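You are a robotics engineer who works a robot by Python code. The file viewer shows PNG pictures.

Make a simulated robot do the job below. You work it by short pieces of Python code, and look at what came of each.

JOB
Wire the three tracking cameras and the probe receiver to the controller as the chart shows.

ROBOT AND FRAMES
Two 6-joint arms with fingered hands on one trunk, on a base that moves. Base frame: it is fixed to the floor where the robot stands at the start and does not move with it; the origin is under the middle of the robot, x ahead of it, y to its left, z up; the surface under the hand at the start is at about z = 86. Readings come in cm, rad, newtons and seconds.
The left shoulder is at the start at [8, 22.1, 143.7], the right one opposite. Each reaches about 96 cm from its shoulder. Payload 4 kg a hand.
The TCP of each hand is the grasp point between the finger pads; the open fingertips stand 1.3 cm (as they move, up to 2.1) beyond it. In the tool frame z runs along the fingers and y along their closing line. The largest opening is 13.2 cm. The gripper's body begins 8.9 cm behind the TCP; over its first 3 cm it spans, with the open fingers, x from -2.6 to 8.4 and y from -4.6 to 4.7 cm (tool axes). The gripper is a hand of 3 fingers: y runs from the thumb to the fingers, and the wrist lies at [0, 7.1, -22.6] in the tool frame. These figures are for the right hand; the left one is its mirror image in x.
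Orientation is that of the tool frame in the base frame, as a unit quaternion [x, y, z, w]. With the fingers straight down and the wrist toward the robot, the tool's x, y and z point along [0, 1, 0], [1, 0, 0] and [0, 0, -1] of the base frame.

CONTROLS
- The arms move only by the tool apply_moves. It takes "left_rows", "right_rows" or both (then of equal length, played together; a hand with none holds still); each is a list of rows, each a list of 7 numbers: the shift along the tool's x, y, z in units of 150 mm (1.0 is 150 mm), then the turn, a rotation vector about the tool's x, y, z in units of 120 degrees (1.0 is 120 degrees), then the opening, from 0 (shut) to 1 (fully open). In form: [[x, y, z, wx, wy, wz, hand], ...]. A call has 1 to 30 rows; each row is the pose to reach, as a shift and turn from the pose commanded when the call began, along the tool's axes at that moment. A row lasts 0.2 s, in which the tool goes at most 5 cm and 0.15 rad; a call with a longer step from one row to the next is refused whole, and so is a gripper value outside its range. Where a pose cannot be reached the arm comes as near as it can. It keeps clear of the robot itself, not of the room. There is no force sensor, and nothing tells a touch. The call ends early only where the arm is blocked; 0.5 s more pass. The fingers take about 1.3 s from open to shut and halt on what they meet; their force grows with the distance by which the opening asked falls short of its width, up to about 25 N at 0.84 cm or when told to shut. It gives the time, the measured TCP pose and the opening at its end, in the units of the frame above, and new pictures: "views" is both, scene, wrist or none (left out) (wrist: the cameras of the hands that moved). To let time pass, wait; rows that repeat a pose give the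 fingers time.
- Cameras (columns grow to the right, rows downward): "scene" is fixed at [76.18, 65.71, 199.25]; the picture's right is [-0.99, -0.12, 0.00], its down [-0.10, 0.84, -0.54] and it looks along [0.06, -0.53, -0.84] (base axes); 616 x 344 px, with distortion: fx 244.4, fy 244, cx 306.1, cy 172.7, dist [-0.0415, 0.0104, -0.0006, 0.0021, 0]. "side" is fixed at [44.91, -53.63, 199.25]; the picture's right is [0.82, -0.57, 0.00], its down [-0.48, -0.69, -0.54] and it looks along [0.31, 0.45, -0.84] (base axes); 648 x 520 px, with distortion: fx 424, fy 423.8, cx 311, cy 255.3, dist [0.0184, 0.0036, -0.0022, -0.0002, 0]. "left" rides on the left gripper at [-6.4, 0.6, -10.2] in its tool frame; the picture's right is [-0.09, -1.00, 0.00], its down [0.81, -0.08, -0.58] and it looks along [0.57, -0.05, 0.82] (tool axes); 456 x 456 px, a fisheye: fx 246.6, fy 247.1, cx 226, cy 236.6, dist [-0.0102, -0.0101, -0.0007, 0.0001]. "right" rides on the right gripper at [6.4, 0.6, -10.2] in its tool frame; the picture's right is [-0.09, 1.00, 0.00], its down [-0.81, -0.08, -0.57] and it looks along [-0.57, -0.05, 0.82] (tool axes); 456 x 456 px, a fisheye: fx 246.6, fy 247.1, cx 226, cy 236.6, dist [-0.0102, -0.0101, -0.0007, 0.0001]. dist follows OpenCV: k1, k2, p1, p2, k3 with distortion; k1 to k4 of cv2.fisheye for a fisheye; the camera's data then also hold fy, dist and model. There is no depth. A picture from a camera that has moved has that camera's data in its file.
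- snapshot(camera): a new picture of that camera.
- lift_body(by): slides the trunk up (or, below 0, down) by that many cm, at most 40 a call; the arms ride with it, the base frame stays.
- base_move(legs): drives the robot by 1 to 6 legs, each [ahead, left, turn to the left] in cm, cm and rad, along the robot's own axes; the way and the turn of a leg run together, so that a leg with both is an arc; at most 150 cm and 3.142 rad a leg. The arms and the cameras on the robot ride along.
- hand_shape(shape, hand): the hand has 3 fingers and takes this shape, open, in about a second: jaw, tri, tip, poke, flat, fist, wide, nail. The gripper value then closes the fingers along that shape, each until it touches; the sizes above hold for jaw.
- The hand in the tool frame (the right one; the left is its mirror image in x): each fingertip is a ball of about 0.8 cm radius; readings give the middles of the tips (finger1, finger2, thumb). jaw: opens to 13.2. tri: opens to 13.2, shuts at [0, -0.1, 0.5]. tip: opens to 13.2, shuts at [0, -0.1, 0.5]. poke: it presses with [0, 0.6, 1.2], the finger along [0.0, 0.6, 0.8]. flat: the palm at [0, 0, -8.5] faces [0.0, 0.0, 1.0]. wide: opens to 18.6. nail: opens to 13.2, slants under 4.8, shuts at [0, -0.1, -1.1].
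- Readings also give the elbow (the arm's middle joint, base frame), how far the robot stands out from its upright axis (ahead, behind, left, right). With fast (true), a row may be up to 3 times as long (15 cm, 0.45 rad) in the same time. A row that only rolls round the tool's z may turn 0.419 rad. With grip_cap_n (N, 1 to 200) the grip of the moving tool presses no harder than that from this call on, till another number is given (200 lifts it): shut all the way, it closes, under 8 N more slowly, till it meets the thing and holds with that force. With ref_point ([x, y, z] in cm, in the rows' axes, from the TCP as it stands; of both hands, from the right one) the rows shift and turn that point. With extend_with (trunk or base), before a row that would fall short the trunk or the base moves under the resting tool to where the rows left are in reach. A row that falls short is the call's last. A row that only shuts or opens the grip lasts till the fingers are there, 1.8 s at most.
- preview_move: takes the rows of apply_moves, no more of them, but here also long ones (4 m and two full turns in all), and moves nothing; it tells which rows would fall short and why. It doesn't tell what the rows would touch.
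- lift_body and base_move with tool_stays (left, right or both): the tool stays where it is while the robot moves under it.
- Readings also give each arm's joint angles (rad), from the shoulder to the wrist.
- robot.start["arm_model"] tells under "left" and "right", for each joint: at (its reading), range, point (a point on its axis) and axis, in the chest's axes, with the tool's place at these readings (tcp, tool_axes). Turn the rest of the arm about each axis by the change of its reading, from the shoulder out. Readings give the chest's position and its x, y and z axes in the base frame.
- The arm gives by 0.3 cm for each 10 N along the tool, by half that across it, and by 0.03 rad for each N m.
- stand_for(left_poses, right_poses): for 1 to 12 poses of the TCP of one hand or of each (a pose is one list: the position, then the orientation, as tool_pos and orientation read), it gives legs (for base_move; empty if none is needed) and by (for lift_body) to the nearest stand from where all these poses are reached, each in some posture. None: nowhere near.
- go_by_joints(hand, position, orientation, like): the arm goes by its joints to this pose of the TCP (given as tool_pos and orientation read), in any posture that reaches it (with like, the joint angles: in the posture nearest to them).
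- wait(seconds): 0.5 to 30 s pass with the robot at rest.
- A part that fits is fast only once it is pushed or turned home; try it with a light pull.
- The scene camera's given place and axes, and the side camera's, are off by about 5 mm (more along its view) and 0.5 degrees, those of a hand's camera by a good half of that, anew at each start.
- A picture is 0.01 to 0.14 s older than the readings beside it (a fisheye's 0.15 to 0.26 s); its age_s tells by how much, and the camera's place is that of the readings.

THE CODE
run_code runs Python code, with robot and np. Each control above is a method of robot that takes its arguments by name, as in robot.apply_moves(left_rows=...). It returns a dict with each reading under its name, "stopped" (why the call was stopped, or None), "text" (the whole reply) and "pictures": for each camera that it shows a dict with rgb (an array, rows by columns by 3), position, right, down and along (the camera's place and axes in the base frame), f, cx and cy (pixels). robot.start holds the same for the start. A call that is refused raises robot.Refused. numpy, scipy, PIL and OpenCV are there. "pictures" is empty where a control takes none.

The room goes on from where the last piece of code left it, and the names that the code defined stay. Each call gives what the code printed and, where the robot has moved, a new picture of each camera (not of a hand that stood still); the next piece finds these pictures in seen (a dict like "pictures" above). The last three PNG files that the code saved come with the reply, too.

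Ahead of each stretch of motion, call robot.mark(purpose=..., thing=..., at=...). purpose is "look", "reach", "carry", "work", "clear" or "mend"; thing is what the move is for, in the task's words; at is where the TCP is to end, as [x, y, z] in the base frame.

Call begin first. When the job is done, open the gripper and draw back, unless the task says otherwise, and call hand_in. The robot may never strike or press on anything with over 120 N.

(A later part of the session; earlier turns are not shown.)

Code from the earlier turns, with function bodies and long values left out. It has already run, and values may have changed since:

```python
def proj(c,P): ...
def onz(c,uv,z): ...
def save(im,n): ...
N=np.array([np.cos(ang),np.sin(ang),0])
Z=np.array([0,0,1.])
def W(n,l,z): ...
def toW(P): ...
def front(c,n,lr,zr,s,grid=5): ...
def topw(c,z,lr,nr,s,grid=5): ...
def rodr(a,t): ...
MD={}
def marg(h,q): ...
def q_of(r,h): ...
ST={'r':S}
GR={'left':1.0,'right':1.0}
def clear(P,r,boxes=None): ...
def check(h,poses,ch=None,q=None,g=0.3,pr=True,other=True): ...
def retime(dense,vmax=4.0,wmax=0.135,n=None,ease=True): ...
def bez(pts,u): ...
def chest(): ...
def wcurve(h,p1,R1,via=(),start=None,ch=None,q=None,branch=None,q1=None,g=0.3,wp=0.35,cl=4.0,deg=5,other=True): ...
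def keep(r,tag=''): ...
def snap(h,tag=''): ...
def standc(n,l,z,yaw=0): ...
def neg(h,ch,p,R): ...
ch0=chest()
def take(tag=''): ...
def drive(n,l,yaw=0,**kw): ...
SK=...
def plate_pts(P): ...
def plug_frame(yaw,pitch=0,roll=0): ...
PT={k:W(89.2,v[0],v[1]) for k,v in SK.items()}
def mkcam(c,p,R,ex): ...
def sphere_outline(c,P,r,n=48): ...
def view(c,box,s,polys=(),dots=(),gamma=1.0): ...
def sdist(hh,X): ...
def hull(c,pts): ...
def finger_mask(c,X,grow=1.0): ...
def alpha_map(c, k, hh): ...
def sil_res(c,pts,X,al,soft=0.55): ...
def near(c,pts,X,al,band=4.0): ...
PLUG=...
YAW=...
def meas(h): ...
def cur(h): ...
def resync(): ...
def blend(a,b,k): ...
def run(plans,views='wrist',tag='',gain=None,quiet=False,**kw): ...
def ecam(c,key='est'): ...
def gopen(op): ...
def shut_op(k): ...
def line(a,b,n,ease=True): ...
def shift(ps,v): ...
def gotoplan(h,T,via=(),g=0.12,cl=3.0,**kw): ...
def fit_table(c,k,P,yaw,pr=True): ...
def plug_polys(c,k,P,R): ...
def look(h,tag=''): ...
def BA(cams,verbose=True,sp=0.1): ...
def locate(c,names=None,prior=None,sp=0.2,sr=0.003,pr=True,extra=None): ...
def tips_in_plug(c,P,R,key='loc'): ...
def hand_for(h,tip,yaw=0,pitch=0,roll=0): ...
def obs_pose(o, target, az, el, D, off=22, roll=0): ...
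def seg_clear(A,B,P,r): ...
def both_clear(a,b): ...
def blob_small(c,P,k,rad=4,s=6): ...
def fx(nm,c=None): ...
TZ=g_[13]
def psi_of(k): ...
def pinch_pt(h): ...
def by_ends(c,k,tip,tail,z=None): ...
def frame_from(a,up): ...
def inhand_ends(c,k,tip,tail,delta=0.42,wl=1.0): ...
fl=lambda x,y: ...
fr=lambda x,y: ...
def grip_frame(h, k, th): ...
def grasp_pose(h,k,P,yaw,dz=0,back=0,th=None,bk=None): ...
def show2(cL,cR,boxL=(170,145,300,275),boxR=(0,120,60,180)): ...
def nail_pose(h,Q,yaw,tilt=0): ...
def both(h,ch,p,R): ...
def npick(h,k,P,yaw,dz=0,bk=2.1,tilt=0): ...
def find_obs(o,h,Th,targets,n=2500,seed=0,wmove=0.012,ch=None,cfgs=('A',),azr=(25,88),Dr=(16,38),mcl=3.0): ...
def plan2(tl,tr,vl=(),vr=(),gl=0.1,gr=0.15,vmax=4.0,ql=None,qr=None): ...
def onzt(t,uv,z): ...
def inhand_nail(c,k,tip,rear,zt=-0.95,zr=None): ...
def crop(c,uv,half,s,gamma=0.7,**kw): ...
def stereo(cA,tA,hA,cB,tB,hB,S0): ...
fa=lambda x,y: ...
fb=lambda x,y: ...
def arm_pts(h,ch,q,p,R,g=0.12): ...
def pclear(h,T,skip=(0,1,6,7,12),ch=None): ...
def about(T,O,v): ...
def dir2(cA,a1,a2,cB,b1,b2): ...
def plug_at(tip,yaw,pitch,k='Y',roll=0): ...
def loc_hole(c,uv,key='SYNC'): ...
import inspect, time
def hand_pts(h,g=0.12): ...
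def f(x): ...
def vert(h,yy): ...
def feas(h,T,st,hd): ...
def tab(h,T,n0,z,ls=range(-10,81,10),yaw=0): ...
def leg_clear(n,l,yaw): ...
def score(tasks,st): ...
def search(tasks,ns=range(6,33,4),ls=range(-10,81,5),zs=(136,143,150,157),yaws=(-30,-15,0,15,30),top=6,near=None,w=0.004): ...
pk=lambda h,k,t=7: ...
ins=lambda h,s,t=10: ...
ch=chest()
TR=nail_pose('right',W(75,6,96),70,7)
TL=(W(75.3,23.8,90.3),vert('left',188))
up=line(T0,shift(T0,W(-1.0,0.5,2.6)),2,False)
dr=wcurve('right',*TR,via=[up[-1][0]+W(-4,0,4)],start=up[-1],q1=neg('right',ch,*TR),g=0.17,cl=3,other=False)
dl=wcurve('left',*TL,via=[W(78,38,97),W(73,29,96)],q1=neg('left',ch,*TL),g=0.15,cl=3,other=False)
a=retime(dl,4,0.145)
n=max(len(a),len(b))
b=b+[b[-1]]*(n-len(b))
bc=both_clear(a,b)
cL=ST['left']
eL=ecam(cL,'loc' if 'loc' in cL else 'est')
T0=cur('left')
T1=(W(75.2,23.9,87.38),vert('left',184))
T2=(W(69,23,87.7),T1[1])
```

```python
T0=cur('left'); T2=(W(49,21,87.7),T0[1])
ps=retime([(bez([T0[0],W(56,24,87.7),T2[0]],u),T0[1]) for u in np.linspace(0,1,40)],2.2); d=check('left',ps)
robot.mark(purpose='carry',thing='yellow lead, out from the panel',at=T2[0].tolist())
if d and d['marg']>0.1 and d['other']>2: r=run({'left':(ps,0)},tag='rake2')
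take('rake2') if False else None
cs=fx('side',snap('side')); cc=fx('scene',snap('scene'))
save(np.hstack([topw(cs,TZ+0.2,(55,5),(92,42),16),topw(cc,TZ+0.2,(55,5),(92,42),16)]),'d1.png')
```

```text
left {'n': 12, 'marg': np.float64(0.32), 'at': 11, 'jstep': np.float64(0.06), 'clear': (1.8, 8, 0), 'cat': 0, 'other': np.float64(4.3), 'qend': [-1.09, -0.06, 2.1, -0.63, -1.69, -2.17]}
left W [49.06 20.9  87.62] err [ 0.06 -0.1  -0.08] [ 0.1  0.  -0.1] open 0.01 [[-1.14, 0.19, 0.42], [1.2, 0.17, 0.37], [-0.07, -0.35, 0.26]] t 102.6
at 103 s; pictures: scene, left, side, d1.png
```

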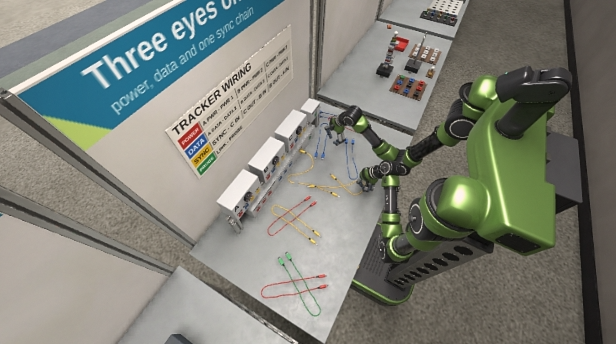

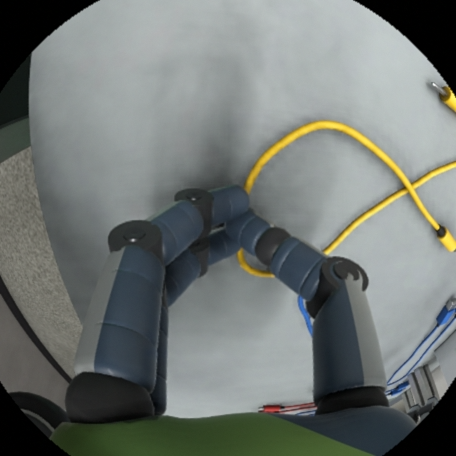

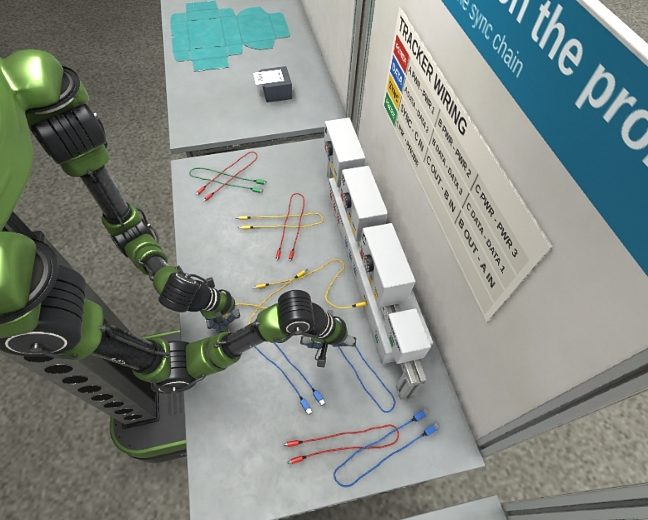

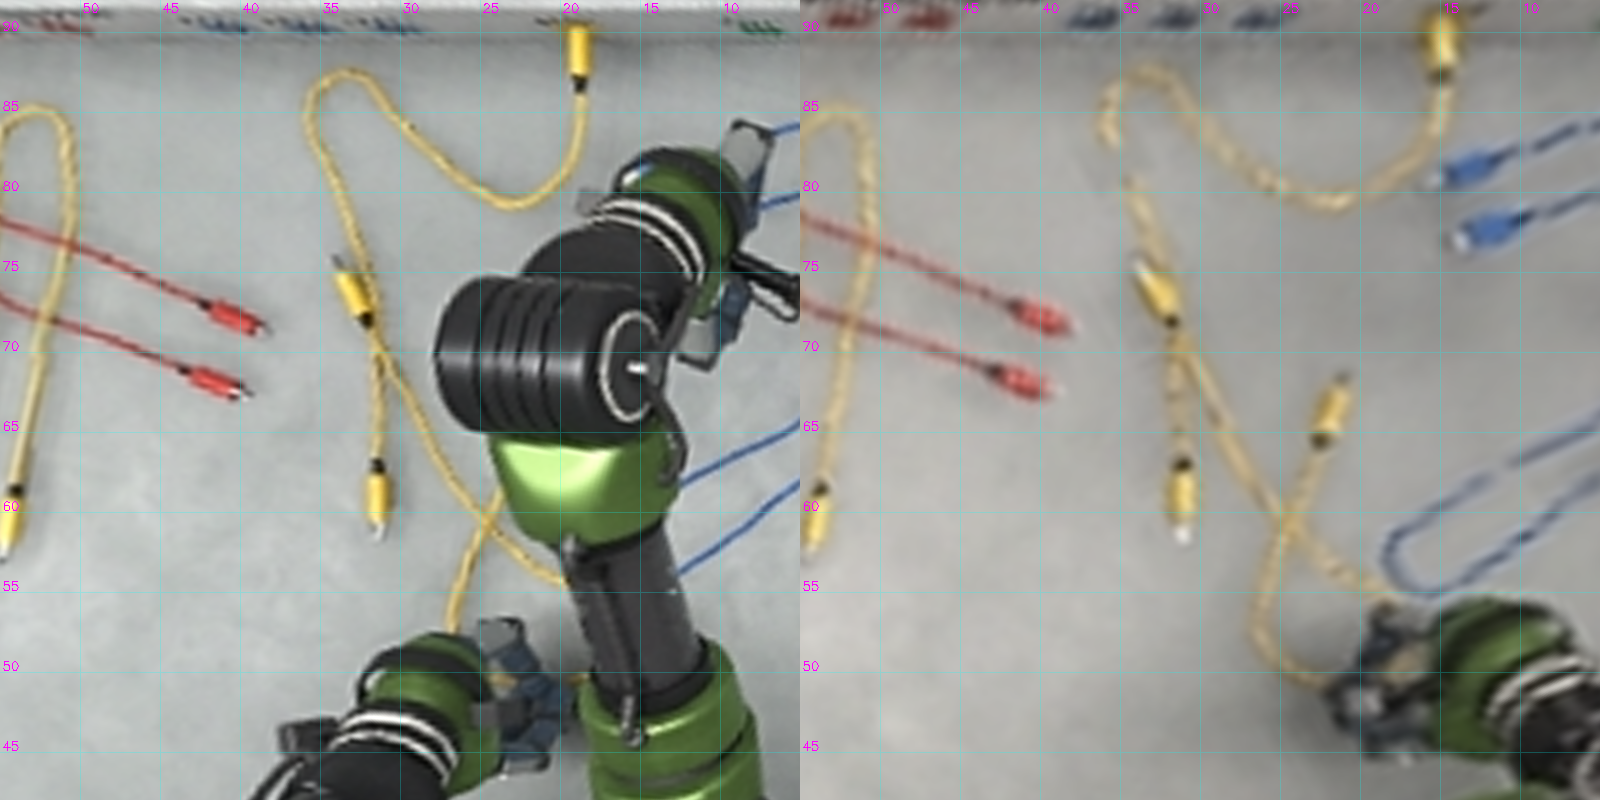

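```python
T0=cur('left'); T2=(W(54,46,97),vert('left',200))
robot.mark(purpose='clear',thing='cord of the yellow lead',at=T2[0].tolist())
ps=[T0]+retime([(bez([T0[0],T0[0]+W(0,0,9),W(50,30,98),T2[0]],u),blend(T0,T2,u)[1]) for u in np.linspace(0,1,40)],4); d=check('left',ps)
assert d['marg']>0.1 and d['other']>2
r=run({'left':(ps,gopen(3))},views='none')
r=keep(robot.hand_shape(shape='nail',hand='left')); GR['left']=1.0
# check the base move: right tool stays, left rides
ch0=chest(); Tl=cur('left'); relp=ch0[1].T@(Tl[0]-ch0[0]); relR=ch0[1].T@Tl[1]; ql=q_of(ST['r'],'left')
for st in ((17.9,28.5,150),(22,22.5,150),(26,16.5,150),(30,10.5,150)):
    c1=standc(*st); q=neg('right',c1,*cur('right')); A,ra=arm_pts('right',c1,q,*cur('right'),0.2); B,rb=arm_pts('left',c1,ql,c1[0]+c1[1]@relp,c1[1]@relR,1)
    print(st,q.round(2),round(marg('right',q),2),(np.linalg.norm(A[:,None]-B,axis=2)-ra[:,None]-rb).min().round(1),clear(B,rb))
```

```text
left {'n': 11, 'marg': np.float64(-0.01), 'at': 10, 'jstep': np.float64(0.15), 'clear': (1.8, 8, 0), 'cat': 0, 'other': np.float64(4.2), 'qend': [-0.31, -0.24, 2.57, -0.41, -1.74, -2.68]}
Traceback (most recent call last):
  File "code102", line 4, in <module>
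    assert d['marg']>0.1 and d['other']>2
           ^^^^^^^^^^^^^^^^^^^^^^^^^^^^^^
AssertionError
at 103 s; pictures: none, as the robot has not moved
```

```python
T0=cur('left'); T2=(W(62,52,95),vert('left',225))
robot.mark(purpose='clear',thing='cord of the yellow lead',at=T2[0].tolist())
ps=[T0]+retime([(bez([T0[0],T0[0]+W(0,0,9),W(54,30,96),T2[0]],u),blend(T0,T2,u)[1]) for u in np.linspace(0,1,40)],4.3); d=check('left',ps)
assert d['marg']>0.1 and d['other']>2
r=run({'left':(ps,gopen(3))},views='none')
r=keep(robot.hand_shape(shape='nail',hand='left')); GR['left']=1.0
def ride(sts,stay=None):
    ch0=chest()
    for st in sts:
        c1=standc(*st); out={}
        for h in MD:
            T=cur(h)
            if stay in(h,'both'): q=neg(h,c1,*T)
            else: q=q_of(ST['r'],h); T=(c1[0]+c1[1]@ch0[1].T@(T[0]-ch0[0]),c1[1]@ch0[1].T@T[1])
            if q is None: print(st,h,'UNREACH'); break
            out[h]=(arm_pts(h,c1,q,*T,GR[h]),round(marg(h,q),2),toW(T[0]).round(1).tolist())
        else:
            (A,ra),(B,rb)=out['left'][0],out['right'][0]
            print(st,'L',out['left'][1:],clear(A,ra),'R',out['right'][1:],clear(B,rb),'between',(np.linalg.norm(A[:,None]-B,axis=2)-ra[:,None]-rb).min().round(1))
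ride(((17.9,28.5,150),(22,22.5,150),(26,16.5,150),(30,10.5,150)),'right')
```

```text
left {'n': 13, 'marg': np.float64(0.05), 'at': 5, 'jstep': np.float64(0.12), 'clear': (1.8, 8, 0), 'cat': 0, 'other': np.float64(4.2), 'qend': [-0.11, -0.04, 2.31, -0.53, -1.76, -2.49]}
Traceback (most recent call last):
  File "code103", line 4, in <module>
    assert d['marg']>0.1 and d['other']>2
           ^^^^^^^^^^^^^^^^^^^^^^^^^^^^^^
AssertionError
at 103 s; pictures: none, as the robot has not moved
```

```python
T0=cur('left'); T2=(W(62,52,95),vert('left',225))
robot.mark(purpose='clear',thing='cord of the yellow lead',at=T2[0].tolist())
Tu=shift(T0,W(0.5,0.5,2.5))
ps=[T0,Tu]+retime(wcurve('left',*T2,via=[W(55,30,94)],start=Tu,q1=neg('left',chest(),*T2),g=0.25),4.3); d=check('left',ps)
assert d['marg']>0.1 and d['other']>2
r=run({'left':(ps,gopen(3))},views='none')
r=keep(robot.hand_shape(shape='nail',hand='left')); GR['left']=1.0
def ride(sts,stay=None):
    ch0=chest()
    for st in sts:
        c1=standc(*st); out={}
        for h in MD:
            T=cur(h)
            if stay in(h,'both'): q=neg(h,c1,*T)
            else: q=q_of(ST['r'],h); T=(c1[0]+c1[1]@ch0[1].T@(T[0]-ch0[0]),c1[1]@ch0[1].T@T[1])
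            if q is None: print(st,h,'UNREACH'); break
            out[h]=(arm_pts(h,c1,q,*T,GR[h]),round(marg(h,q),2),toW(T[0]).round(1).tolist())
        else:
            (A,ra),(B,rb)=out['left'][0],out['right'][0]
            print(st,'L',out['left'][1:],clear(A,ra),'R',out['right'][1:],clear(B,rb),'between',(np.linalg.norm(A[:,None]-B,axis=2)-ra[:,None]-rb).min().round(1))
ride(((17.9,28.5,150),(22,22.5,150),(26,16.5,150),(30,10.5,150)),'right')
```

```text
left {'n': 14, 'marg': np.float64(0.18), 'at': 8, 'jstep': np.float64(0.15), 'clear': (1.8, 8, 0), 'cat': 0, 'other': np.float64(4.2), 'qend': [-0.11, -0.04, 2.31, -0.53, -1.76, -2.49]}
left W [62.1  52.07 94.9 ] err [ 0.1   0.07 -0.1 ] [-0.1  0.1 -0.1] open 3.2 [[-1.2, 2.4, 0.49], [1.17, 2.3, 0.53], [0.03, -2.44, 0.4]] t 108.5
(17.9, 28.5, 150) L (np.float64(0.26), [62.0, 52.2, 108.8]) (18.2, 6, 15) R (np.float64(0.26), [75.0, 6.0, 94.9]) (7.4, 2, 15) between 30.3
(22, 22.5, 150) L (np.float64(0.26), [66.1, 46.2, 108.8]) (15.5, 6, 15) R (np.float64(0.42), [75.0, 6.0, 94.9]) (7.4, 2, 15) between 24.7
(26, 16.5, 150) L (np.float64(0.26), [70.1, 40.2, 108.8]) (11.0, 5, 15) R (np.float64(0.61), [75.0, 6.0, 94.9]) (7.4, 2, 15) between 19.3
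(30, 10.5, 150) L (np.float64(0.26), [74.1, 34.2, 108.8]) (6.4, 5, 15) R (np.float64(0.63), [75.0, 6.0, 94.9]) (7.4, 2, 15) between 14.5
at 109 s; pictures: scene, left, side
```

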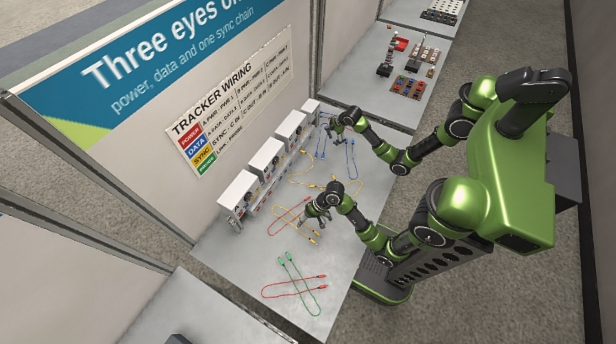

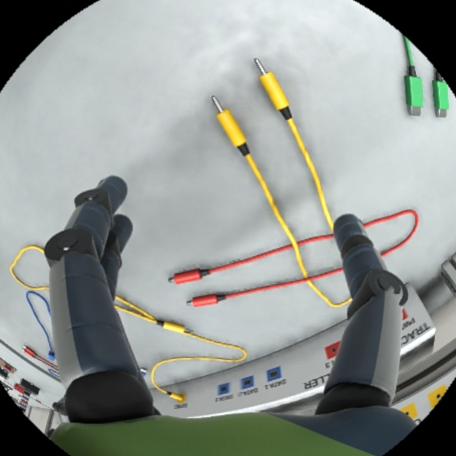

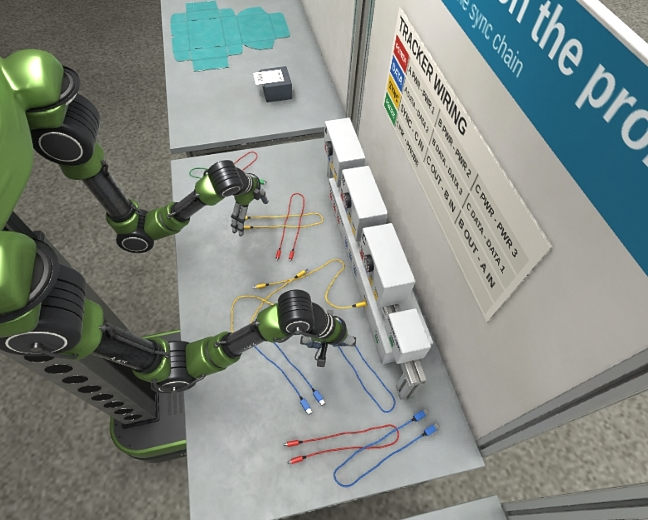

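```python
cs=fx('side',snap('side')); cc=fx('scene',snap('scene'))
save(np.hstack([topw(cs,26,(65,-10),(50,-20),9),topw(cc,26,(65,-10),(50,-20),9)]),'d1.png')
```

```text
at 109 s; pictures: d1.png
```

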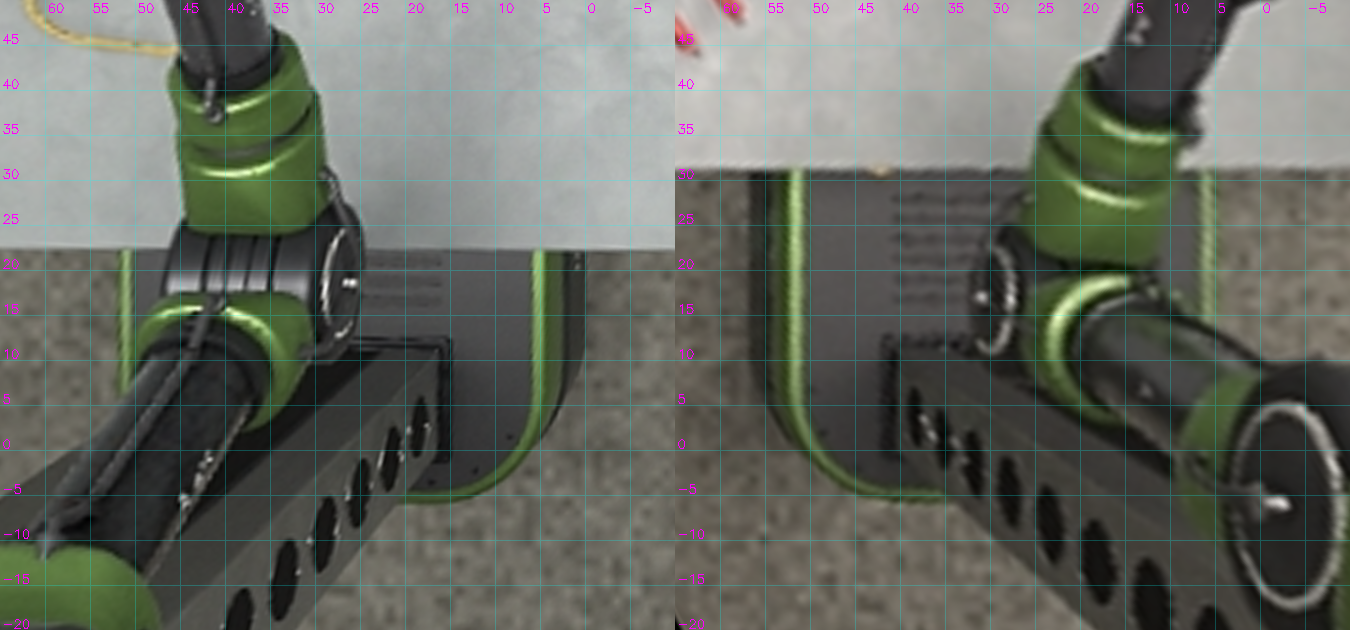

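```python
def leg_clear(n,l,yaw):
    pts=np.array([(a,b) for a in np.linspace(36.4,46,4) for b in list(np.linspace(-38,-18,6))+list(np.linspace(82,102,6))])-[n,l]
    q=pts@rodr(Z,np.radians(yaw))[:2,:2]; d=np.linalg.norm(np.maximum(np.abs(q)-[15,14],0),axis=1)-11; return d.min()
robot.mark(purpose='reach',thing='blue data plug',at=cur('right')[0].tolist())
r=keep(robot.lift_body(by=13.8,tool_stays='right')); print(r['time_s'],r['chest position'],r['stopped'])
r=drive(30,9,0,tool_stays='right'); print(r['text'][:300]); resync(); print(toW(cur('right')[0]),toW(cur('left')[0]),toW(chest()[0]))
print(neg('right',chest(),*npick('right','B',PT['B1b'],YAW['B1b'],0,2.0,7)))
```

```text
112.1 [27.77, 19.44, 150.07] None
base W [30.34  8.81  0.  ] 0.05 117.4
time_s: 117.4
left_tool_pos: [80.92, 2.33, 108.73]
left_orientation: [0.834, -0.552, 0.0, 0.001]
left_opening: 13.18
left_shape: nail
left_fingertips: [[-1.2, 7.35, 0.49], [1.19, 7.37, 0.53], [-0.05, -7.42, 0.4]]
left_joint angles: [-0.108, -0.04, 0.0, 2.307, -0.534, -1.754, -2.487]
left_elbow: [48.
[75.02637499  6.16171699 94.99      ] [ 73.96474386  32.90428492 108.73      ] [ 30.85263872   8.91010424 149.61      ]
[-0.53039988  0.02545784  1.53900797 -0.0378875  -0.86079403 -2.8930822 ]
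at 117 s; pictures: scene, left, side
```

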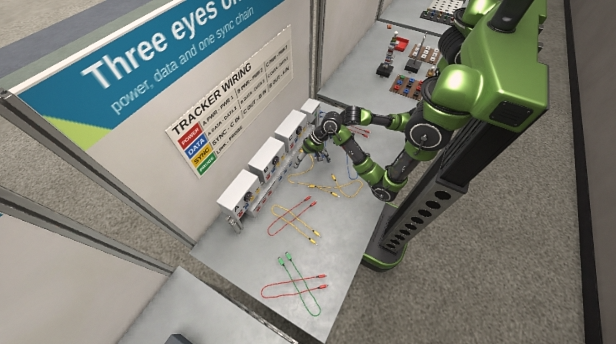

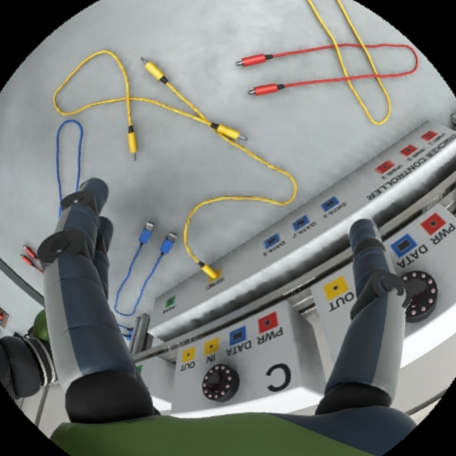

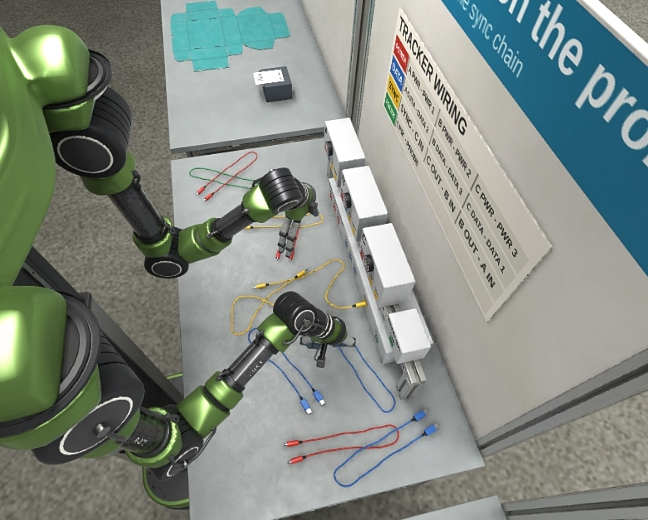

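```python
def goto(h,T,via=(),g=None,tag='',vmax=4.0,wmax=0.135,pre=(),post=(),cl=3,go=True,minm=0.06,mincl=0.3,**kw):
    ch=chest(); st=pre[-1] if len(pre) else None; Te=post[0] if len(post) else T
    ps=list(pre)+retime(wcurve(h,*Te,via=via,start=st,q1=neg(h,ch,*Te),g=max(GR[h],g or 0),cl=cl)+([] if not len(post) else line(Te,T,10,False)),vmax,wmax)
    d=check(h,ps,g=max(GR[h],g or 0)); ok=d and d['marg']>minm and d['clear'][0]>mincl and d['other']>1.5 and d['jstep']<0.4
    if not(ok and go): print('NOT RUN',[toW(p[0]).round(0).tolist() for p in ps[::2]]); return ps
    return run({h:(ps,None if g is None else np.linspace(GR[h],g,len(ps)+1)[1:] if abs(g-GR[h])>0.15 else g)},tag=tag,**kw)
k='B1b'; T=npick('right','B',PT[k],YAW[k],2.5,2.1,5)
robot.mark(purpose='reach',thing='blue data plug',at=T[0].tolist())
r=goto('right',T,via=[W(77,10,94)],tag='pre'+k)
c=ST['right']; locate(c,[x for x in SK]+['B1a']); e=ecam(c,'loc' if 'loc' in c else 'est'); P,y=fit_table(e,'B',PT[k],YAW[k])
save(crop(e,proj(e,P),50,8,polys=plug_polys(e,'B',P,plug_frame(y))),'d1.png')
```

```text
right {'n': 8, 'marg': np.float64(0.12), 'at': 7, 'jstep': np.float64(0.13), 'clear': (2.4, 8, 0), 'cat': 7, 'other': np.float64(11.2), 'qend': [-0.55, 0.02, 1.62, -0.08, -0.94, -2.88]}
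right W [77.68 11.15 88.48] err [-0.12 -0.31  0.04] [0.3 0.1 0.1] open 2.36 [[1.18, 1.98, -1.11], [-1.13, 2.0, -1.11], [-0.05, -1.98, -1.23]] t 119.9
no landmarks
plug moved by [-0.14  0.45] yaw 109.1 rms 0.203 1148
crop origin 178 169 scale 8
at 120 s; pictures: scene, right, side, d1.png
```

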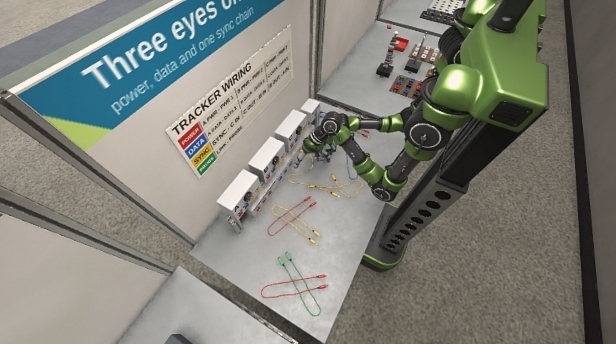

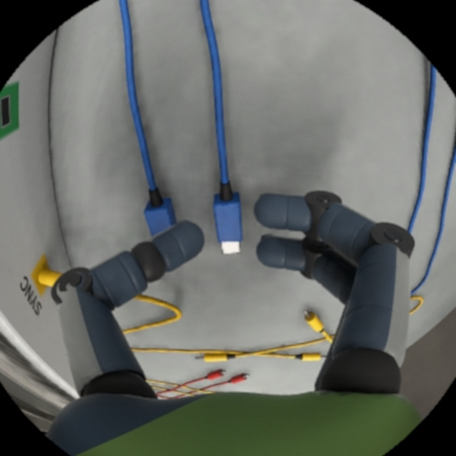

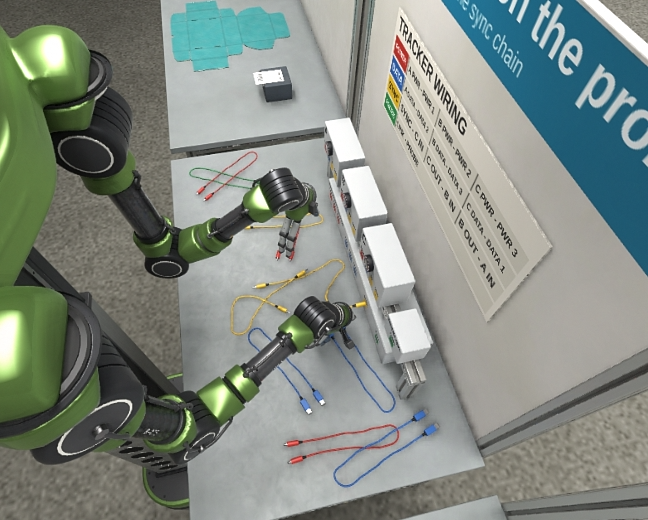

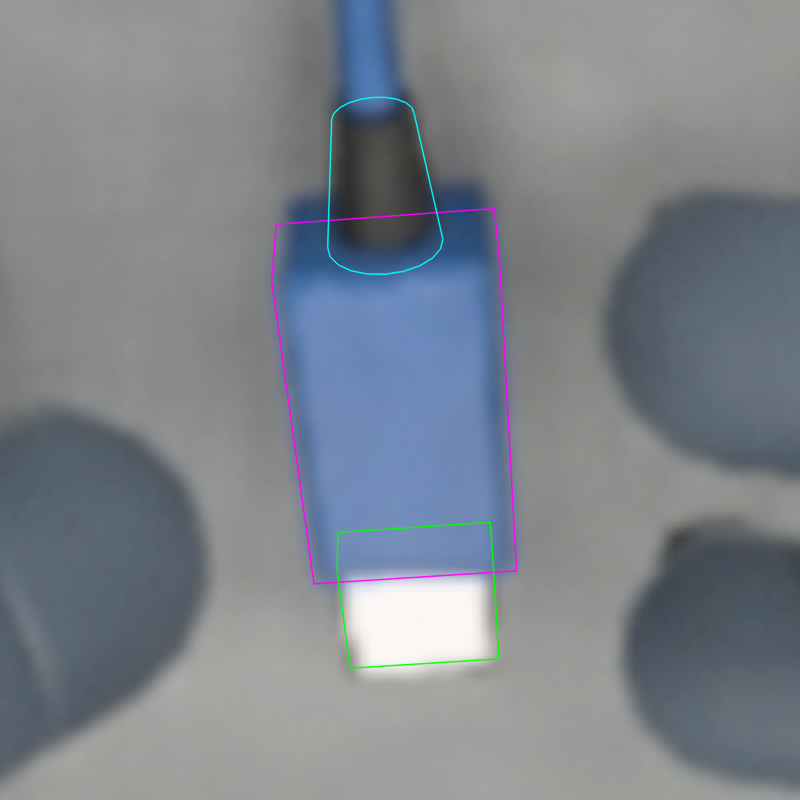

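```python
px=lambda x,y,o=(178,169),s=8:np.array([o[0]+x/s,o[1]+y/s])
Rp=plug_frame(y); loc=lambda X:(Rp.T@(X-P)).round(2)
print('rear bottom',loc(onz(e,px(388,190),TZ)),loc(onz(e,px(286,198),TZ+0.05)),loc(onz(e,px(492,186),TZ+0.05)))
for t in (0.7,0.8,0.9): print(t,'rear top',loc(onz(e,px(388,277),TZ+t)),'front top',loc(onz(e,px(415,574),TZ+t)),'tip',loc(onz(e,px(425,673),TZ+t/2+0.225)),'sides',loc(onz(e,px(297,430),TZ+t-0.05)),loc(onz(e,px(500,420),TZ+t-0.05)),'tipsides',loc(onz(e,px(346,620),TZ+t/2+.2)),loc(onz(e,px(494,615),TZ+t/2+.2)))
print(toW(e['position']), toW(c['est'][0]), toW(c['meas'][0]))
cL=look('left'); locate(cL,[x for x in SK])
```

```text
rear bottom [-1.58  0.04 -0.37] [-1.61 -0.67 -0.32] [-1.58  0.77 -0.32]
0.7 rear top [-1.3   0.02  0.33] front top [1.38 0.   0.33] tip [2.55 0.   0.2 ] sides [-0.02 -0.75  0.28] [0.01 0.72 0.28] tipsides [ 1.95 -0.58  0.18] [1.99 0.59 0.18]
0.8 rear top [-1.37  0.02  0.43] front top [1.29 0.01 0.43] tip [2.51 0.   0.25] sides [-0.1  -0.74  0.38] [-0.06  0.72  0.38] tipsides [ 1.9  -0.58  0.23] [1.95 0.59 0.23]
0.9 rear top [-1.43  0.02  0.53] front top [1.21 0.01 0.53] tip [2.46 0.01 0.3 ] sides [-0.17 -0.73  0.48] [-0.14  0.72  0.48] tipsides [ 1.85 -0.57  0.28] [1.9  0.59 0.28]
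[79.70582118  4.27079118 98.19164008] [77.74250548 11.30652948 88.4627531 ] [77.68315204 11.15270741 88.48095995]
locate: shift [-0.02 -0.06 -0.09] sd [0.03 0.04 0.03] rot [0.12 0.06 0.17] {'P1': 0.3, 'P2': 0.1, 'P3': 0.1, 'D1': 0.1, 'D2': 0.2, 'D3': 0.3, 'PROBE': 0.5, 'BPWR': 0.3, 'BDATA': 0.2, 'BOUT': 0.2, 'CPWR': 0.1, 'CDATA': 0.0, 'CIN': 0.1, 'COUT': 0.1}
at 120 s; pictures: none, as the robot has not moved
```

```python
PLUG['B'].update(Lb=3.0,t=0.8,w=1.5,pin=1.2)
P2=P+Rp[:,0]*(1.31-1.5)+Z*0.03
T=npick('right','B',P2,y,-0.2,2.25,5); robot.mark(purpose='reach',thing='blue data plug',at=T[0].tolist())
r=run({'right':(line(cur('right'),T,3),None)},tag='down'); cd=ST['right']
r=run({'right':([T],0)},tag='shut',grip_cap_n=5); cg=ST['right']
ed=ecam(cd,'est'); pl=plug_polys(ed,'B',P2,Rp)
save(np.hstack([view(cd,(190,190,266,300),8,gamma=0.6,polys=pl),view(cg,(190,190,266,300),8,gamma=0.6,polys=pl)]),'d1.png')
```

```text
right W [77.6  11.45 85.77] err [-0.12 -0.25  0.03] [-0.2 -0.2  0.3] open 2.34 [[1.18, 1.98, -1.11], [-1.13, 2.0, -1.11], [-0.05, -1.98, -1.23]] t 121.0
right W [77.6  11.45 85.75] err [-0.12 -0.25  0.  ] [-0.2 -0.2  0.3] open 1.04 [[1.15, 1.27, -1.08], [-1.2, 1.35, -1.11], [-0.04, -1.4, -1.28]] t 122.3
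at 122 s; pictures: scene, right, side, d1.png
```

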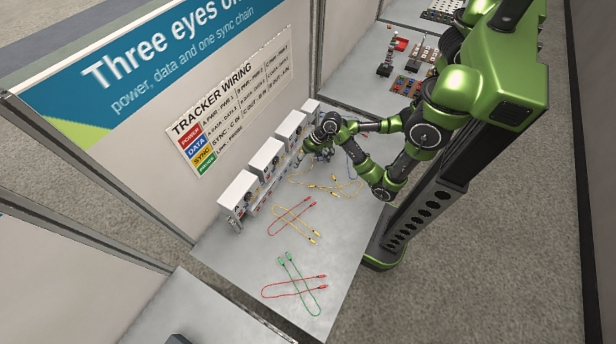

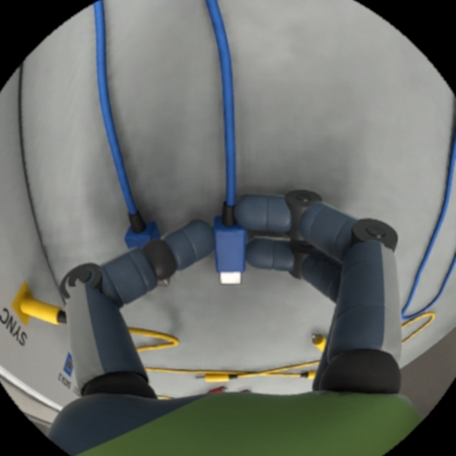

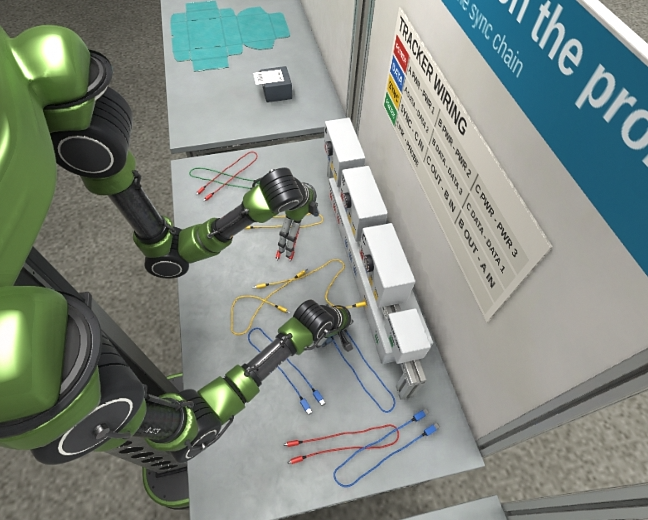

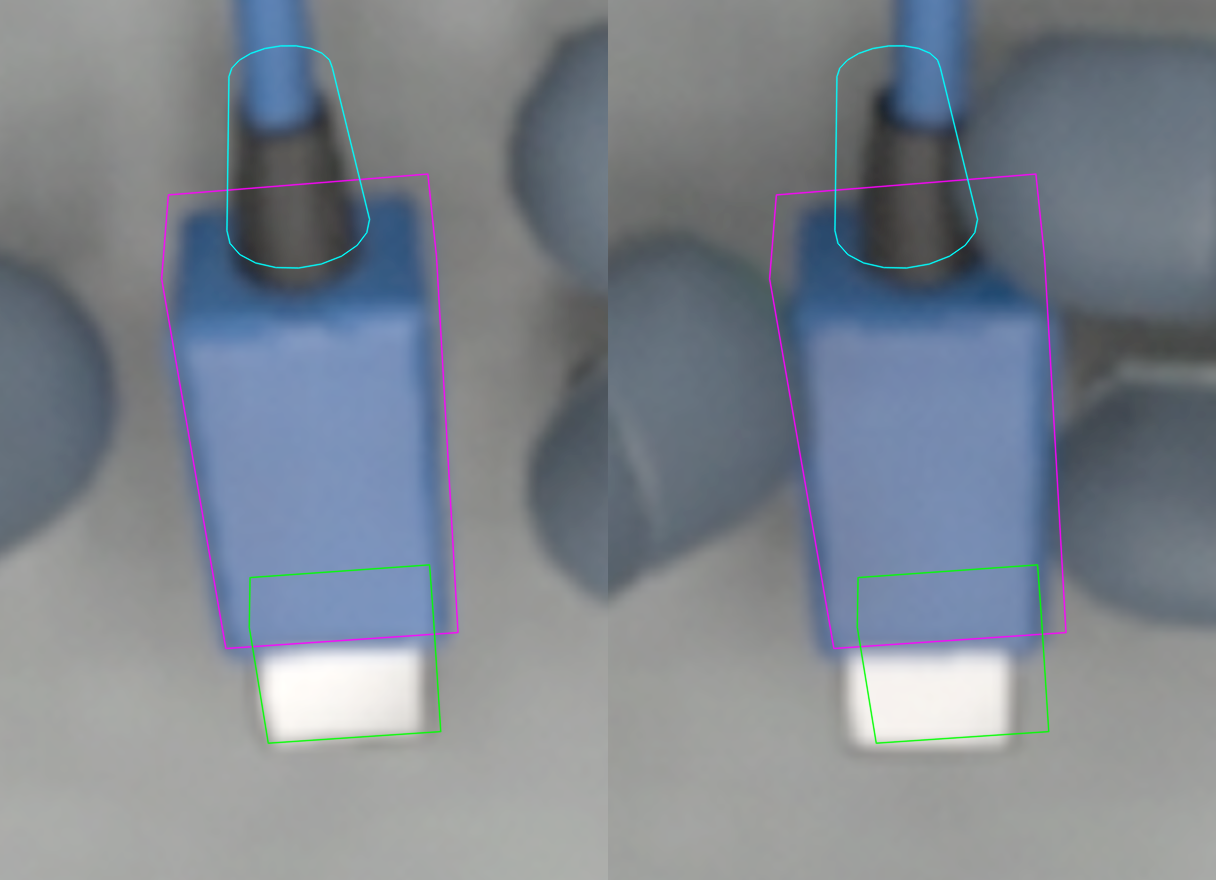

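```python
REF={'right':cg}
T0=cur('right'); pre=[shift(T0,Z*0.8*i) for i in (1,2,3)]
T=nail_pose('right',W(72,11,93),15,6)
robot.mark(purpose='carry',thing='blue data plug to DATA 3',at=(PT['D3']-3*N).tolist())
r=goto('right',T,via=[W(76,11,92.5)],pre=pre,tag='lift',wmax=0.11)
cl_=ST['right']; save(np.hstack([view(x,(190,190,266,300),6,gamma=0.6) for x in (cg,cl_)]),'d1.png')
_=search([('left',pk('left','B2a',5),None),('left',ins('left','D1'),None),('right',pk('right','B3b',5),None),('right',ins('right','D3'),None),('right',ins('right','D2'),None),('right',ins('right','D3',6),None),('right',ins('right','D2',6),None)],ns=range(24,35,1),ls=range(20,36,1),zs=(150,),yaws=(0,),top=4)
```

```text
right {'n': 21, 'marg': np.float64(0.05), 'at': 20, 'jstep': np.float64(0.12), 'clear': (0.5, 8, 0), 'cat': 0, 'other': np.float64(2.6), 'qend': [-0.8, 0.11, 1.61, -0.69, -1.96, -1.19]}
NOT RUN [[78.0, 12.0, 87.0], [78.0, 12.0, 88.0], [78.0, 12.0, 89.0], [77.0, 11.0, 90.0], [76.0, 11.0, 90.0], [76.0, 11.0, 91.0], [75.0, 11.0, 92.0], [74.0, 11.0, 92.0], [73.0, 10.0, 92.0], [73.0, 10.0, 92.0], [72.0, 11.0, 92.0]]
0.21 (32, 25, 150, 0) [0.26 0.32 0.46 0.22 0.25 0.21 0.25]
0.2 (32, 24, 150, 0) [0.34 0.33 0.48 0.22 0.26 0.21 0.2 ]
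0.19 (33, 23, 150, 0) [0.43 0.33 0.55 0.21 0.25 0.19 0.21]
0.19 (33, 24, 150, 0) [0.37 0.32 0.54 0.2  0.23 0.19 0.23]
at 122 s; pictures: d1.png
```

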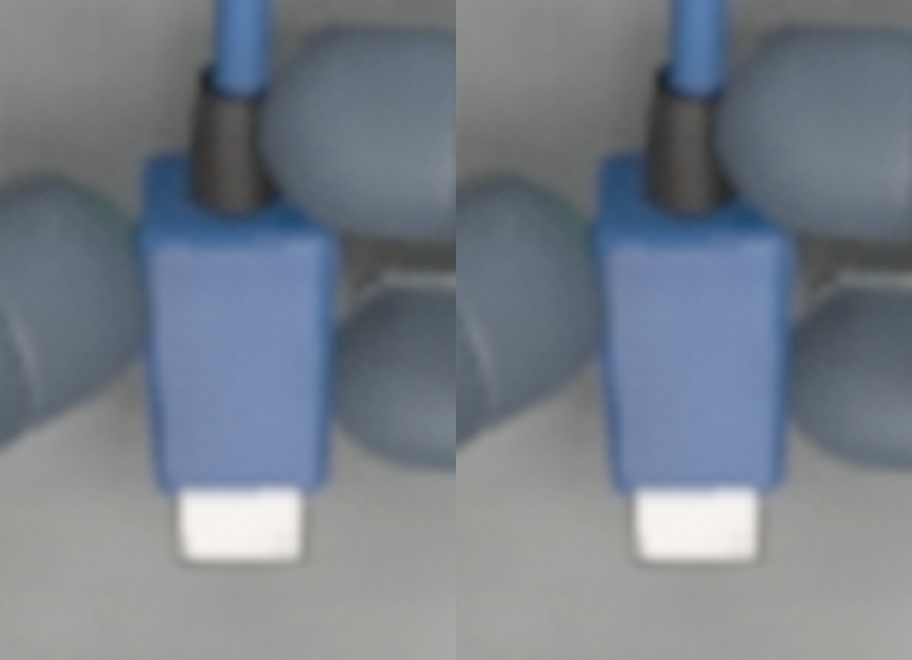

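```python
T=nail_pose('right',W(72,10,93),50,6)
r=goto('right',T,via=[W(76,11,92.5)],pre=pre,tag='lift',wmax=0.11)
assert isinstance(r,dict)
cl_=ST['right']
ride([(32,25,150)])
r=drive(32,25,0); resync(); print(toW(cur('right')[0]),toW(cur('left')[0]),toW(chest()[0]))
c=look('right'); save(np.hstack([view(x,(190,190,266,300),6,gamma=0.6) for x in (cg,cl_,c)]),'d1.png')
```

```text
right {'n': 15, 'marg': np.float64(0.15), 'at': 2, 'jstep': np.float64(0.13), 'clear': (0.5, 8, 0), 'cat': 0, 'other': np.float64(7.6), 'qend': [-0.77, -0.02, 1.77, -0.68, -1.57, -1.69]}
right W [71.99  9.94 91.76] err [-0.08 -0.15 -0.14] [0.  0.1 0.1] open 1.03 [[1.15, 1.27, -1.08], [-1.2, 1.35, -1.11], [-0.04, -1.4, -1.28]] t 126.1
(32, 25, 150) L (np.float64(0.25), [76.2, 48.7, 108.9]) (5.7, 1, 15) R (np.float64(0.46), [74.2, 25.8, 92.0]) (6.0, 8, 0) between 7.6
base W [31.7  25.42  0.  ] -0.07 128.1
[73.74193333 26.49916544 91.75      ] [ 75.59955739  49.24092731 108.71      ] [ 32.55730175  25.52313302 149.58      ]
at 128 s; pictures: scene, right, left, side, d1.png
```

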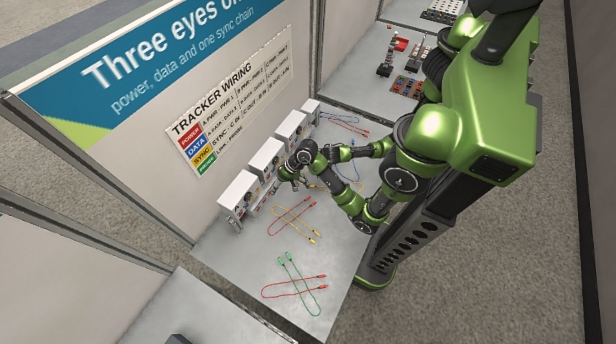

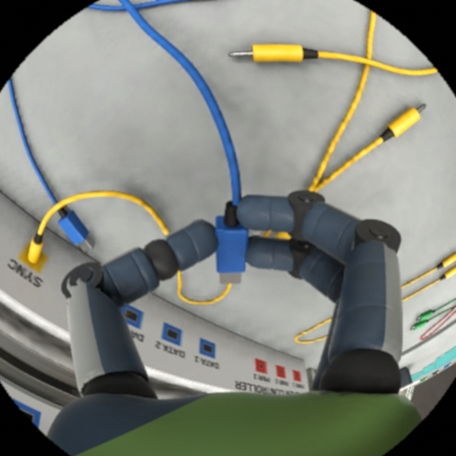

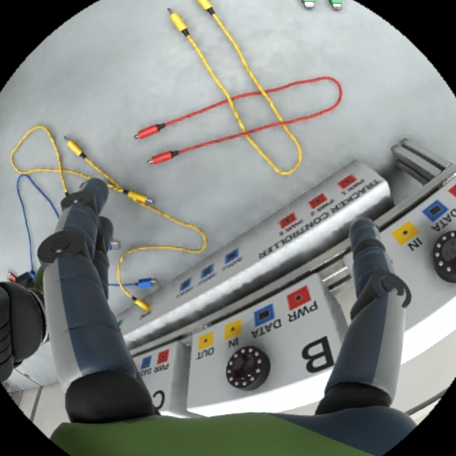

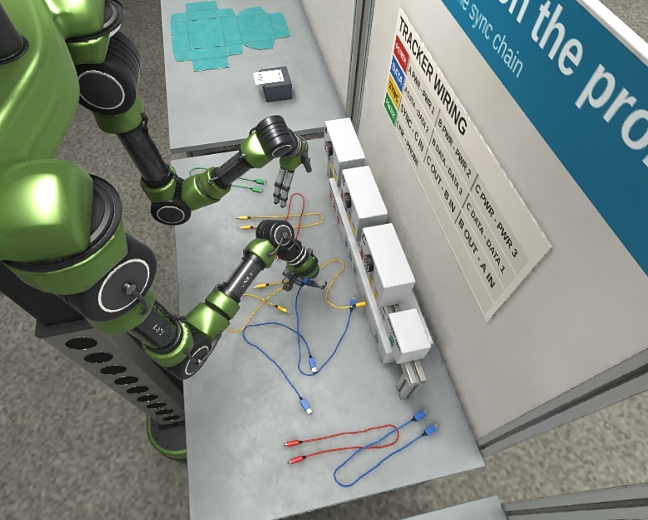

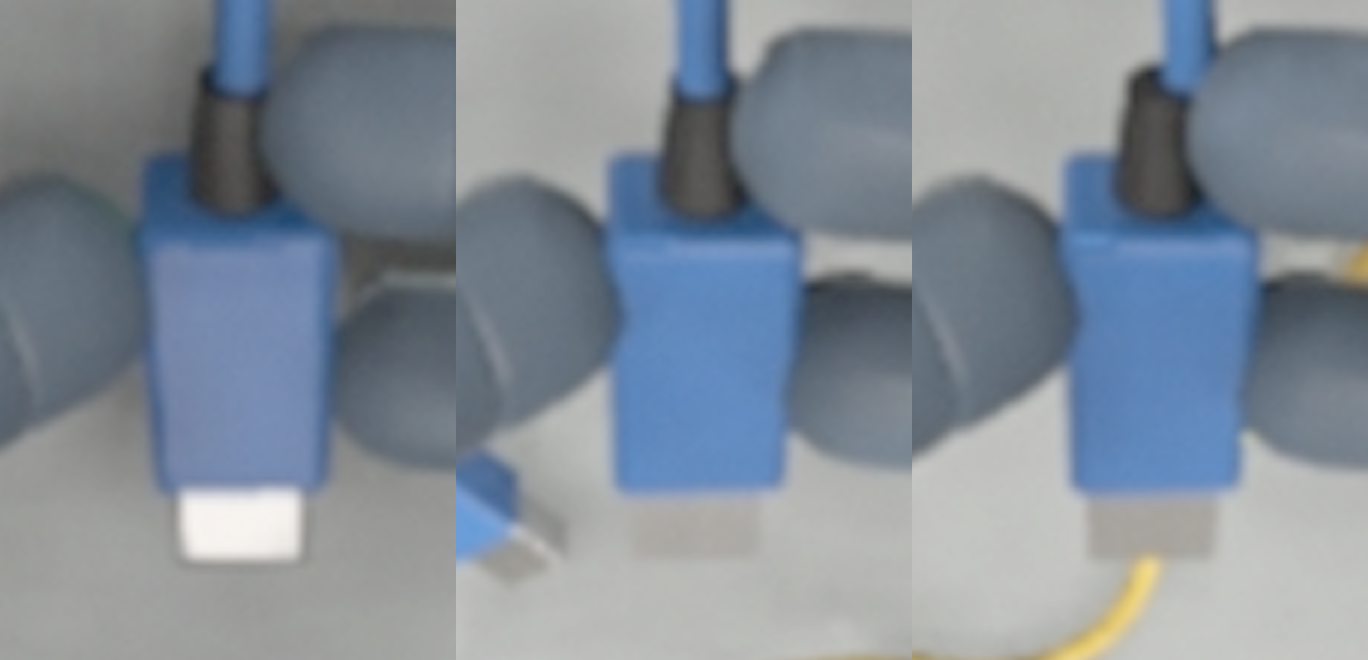

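```python
def tmap(lr=(60,-28),nr=(100,42),s=14,cams=('side',),name='map.png'):
    ims=[topw(fx(nm,snap(nm)) if nm in('side','scene') else ecam(ST[nm],'loc' if 'loc' in ST[nm] else 'est'),TZ+0.3,lr,nr,s) for nm in cams]; save(np.hstack(ims),name)
tmap((45,-28),(100,42),16)
locate(c,[x for x in SK]); e=ecam(c,'loc'); save(topw(e,TZ+0.3,(40,0),(92,60),22,grid=2),'d1.png')
```

```text
locate: shift [-0.23 -0.46  0.19] sd [0.06 0.04 0.06] rot [0.01 0.02 0.01] {'P1': 0.2, 'P2': 0.1, 'P3': 0.0, 'D1': 0.2, 'D2': 0.4, 'D3': 1.2, 'SYNC': 1.4}
at 128 s; pictures: map.png, d1.png
```

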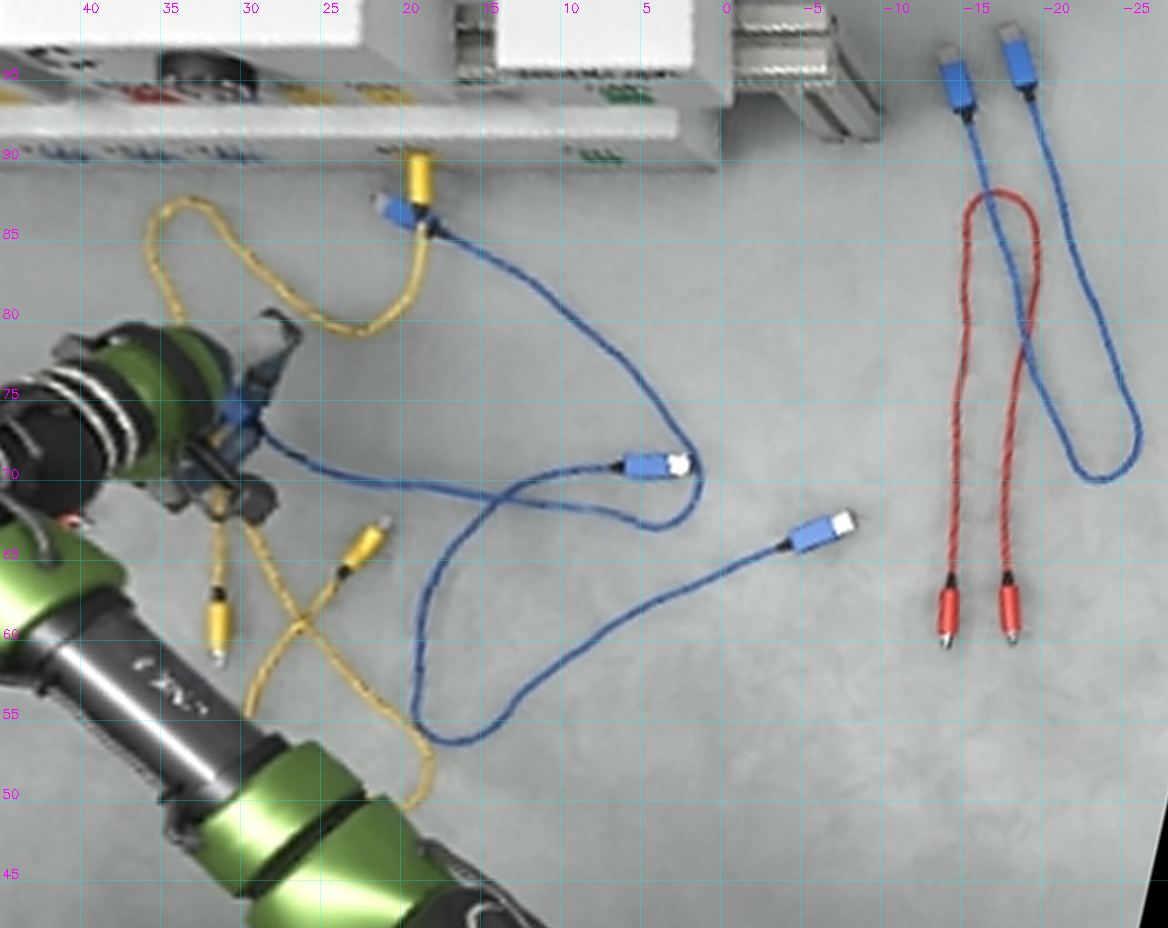

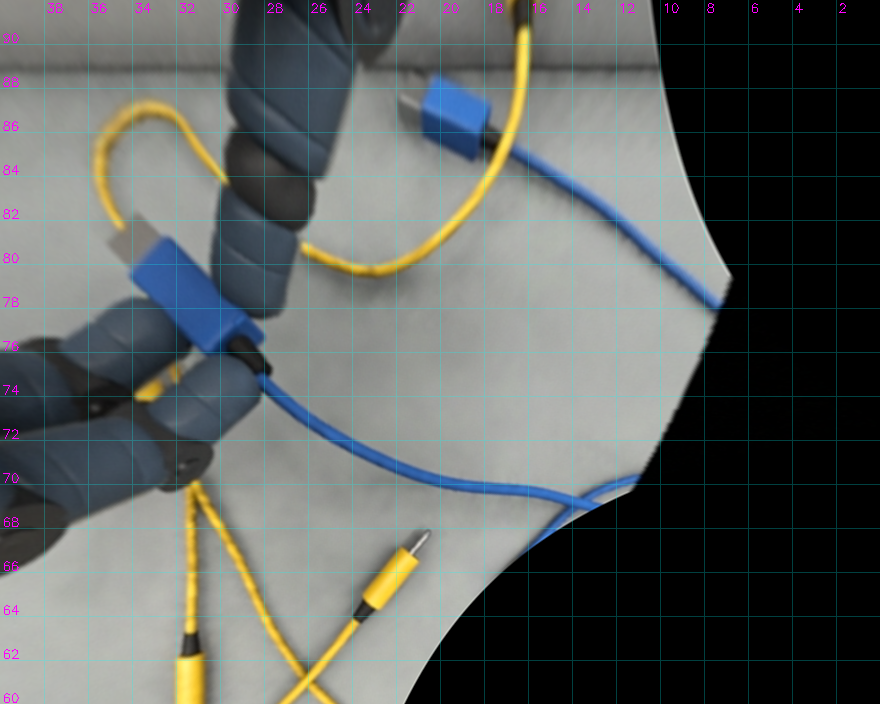

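```python
cL=look('left'); locate(cL,[x for x in SK if x not in('SYNC',)])
locate(c,['P1','P2','P3','D1','D2']); e=ecam(c,'loc')
a=crop(c,(75,230),28,12); b=crop(c,proj(e,PT['D2']),28,12,dots=[(proj(e,PT['D2']),(255,0,0))]); d_=crop(c,(231,250),42,8)
save(np.hstack([a,b,d_]),'d1.png'); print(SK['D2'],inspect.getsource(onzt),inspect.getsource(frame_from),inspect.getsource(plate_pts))
```

```text
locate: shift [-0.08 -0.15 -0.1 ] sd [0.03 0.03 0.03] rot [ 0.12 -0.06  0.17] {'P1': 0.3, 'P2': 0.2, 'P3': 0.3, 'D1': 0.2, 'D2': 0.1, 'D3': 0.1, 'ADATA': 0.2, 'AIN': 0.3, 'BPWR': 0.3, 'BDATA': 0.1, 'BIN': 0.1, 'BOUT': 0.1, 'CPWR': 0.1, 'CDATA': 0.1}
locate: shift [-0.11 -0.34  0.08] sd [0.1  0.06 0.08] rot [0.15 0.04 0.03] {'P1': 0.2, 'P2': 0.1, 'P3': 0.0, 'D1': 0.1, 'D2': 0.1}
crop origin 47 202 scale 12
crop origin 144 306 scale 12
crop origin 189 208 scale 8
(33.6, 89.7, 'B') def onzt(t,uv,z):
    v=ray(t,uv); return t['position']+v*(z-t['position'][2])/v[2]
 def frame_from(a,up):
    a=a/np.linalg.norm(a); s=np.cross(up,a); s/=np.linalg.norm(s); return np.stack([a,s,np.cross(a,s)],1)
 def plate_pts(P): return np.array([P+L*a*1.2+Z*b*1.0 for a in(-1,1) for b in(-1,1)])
at 128 s; pictures: none, as the robot has not moved
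```

```python
a=crop(c,(75,230),28,10); b=crop(c,proj(e,PT['D2']),28,10,dots=[(proj(e,PT['D2']),(255,0,0))]); d_=crop(c,(231,250),40,7)
save(np.hstack([a,b,d_]),'d1.png')
eL=ecam(cL,'loc'); save(np.hstack([front(eL,89.24,(42,24),(94,86),50,grid=1)]),'d2.png')
```

```text
crop origin 47 202 scale 10
crop origin 144 306 scale 10
crop origin 191 210 scale 7
at 128 s; pictures: d1.png, d2.png
```

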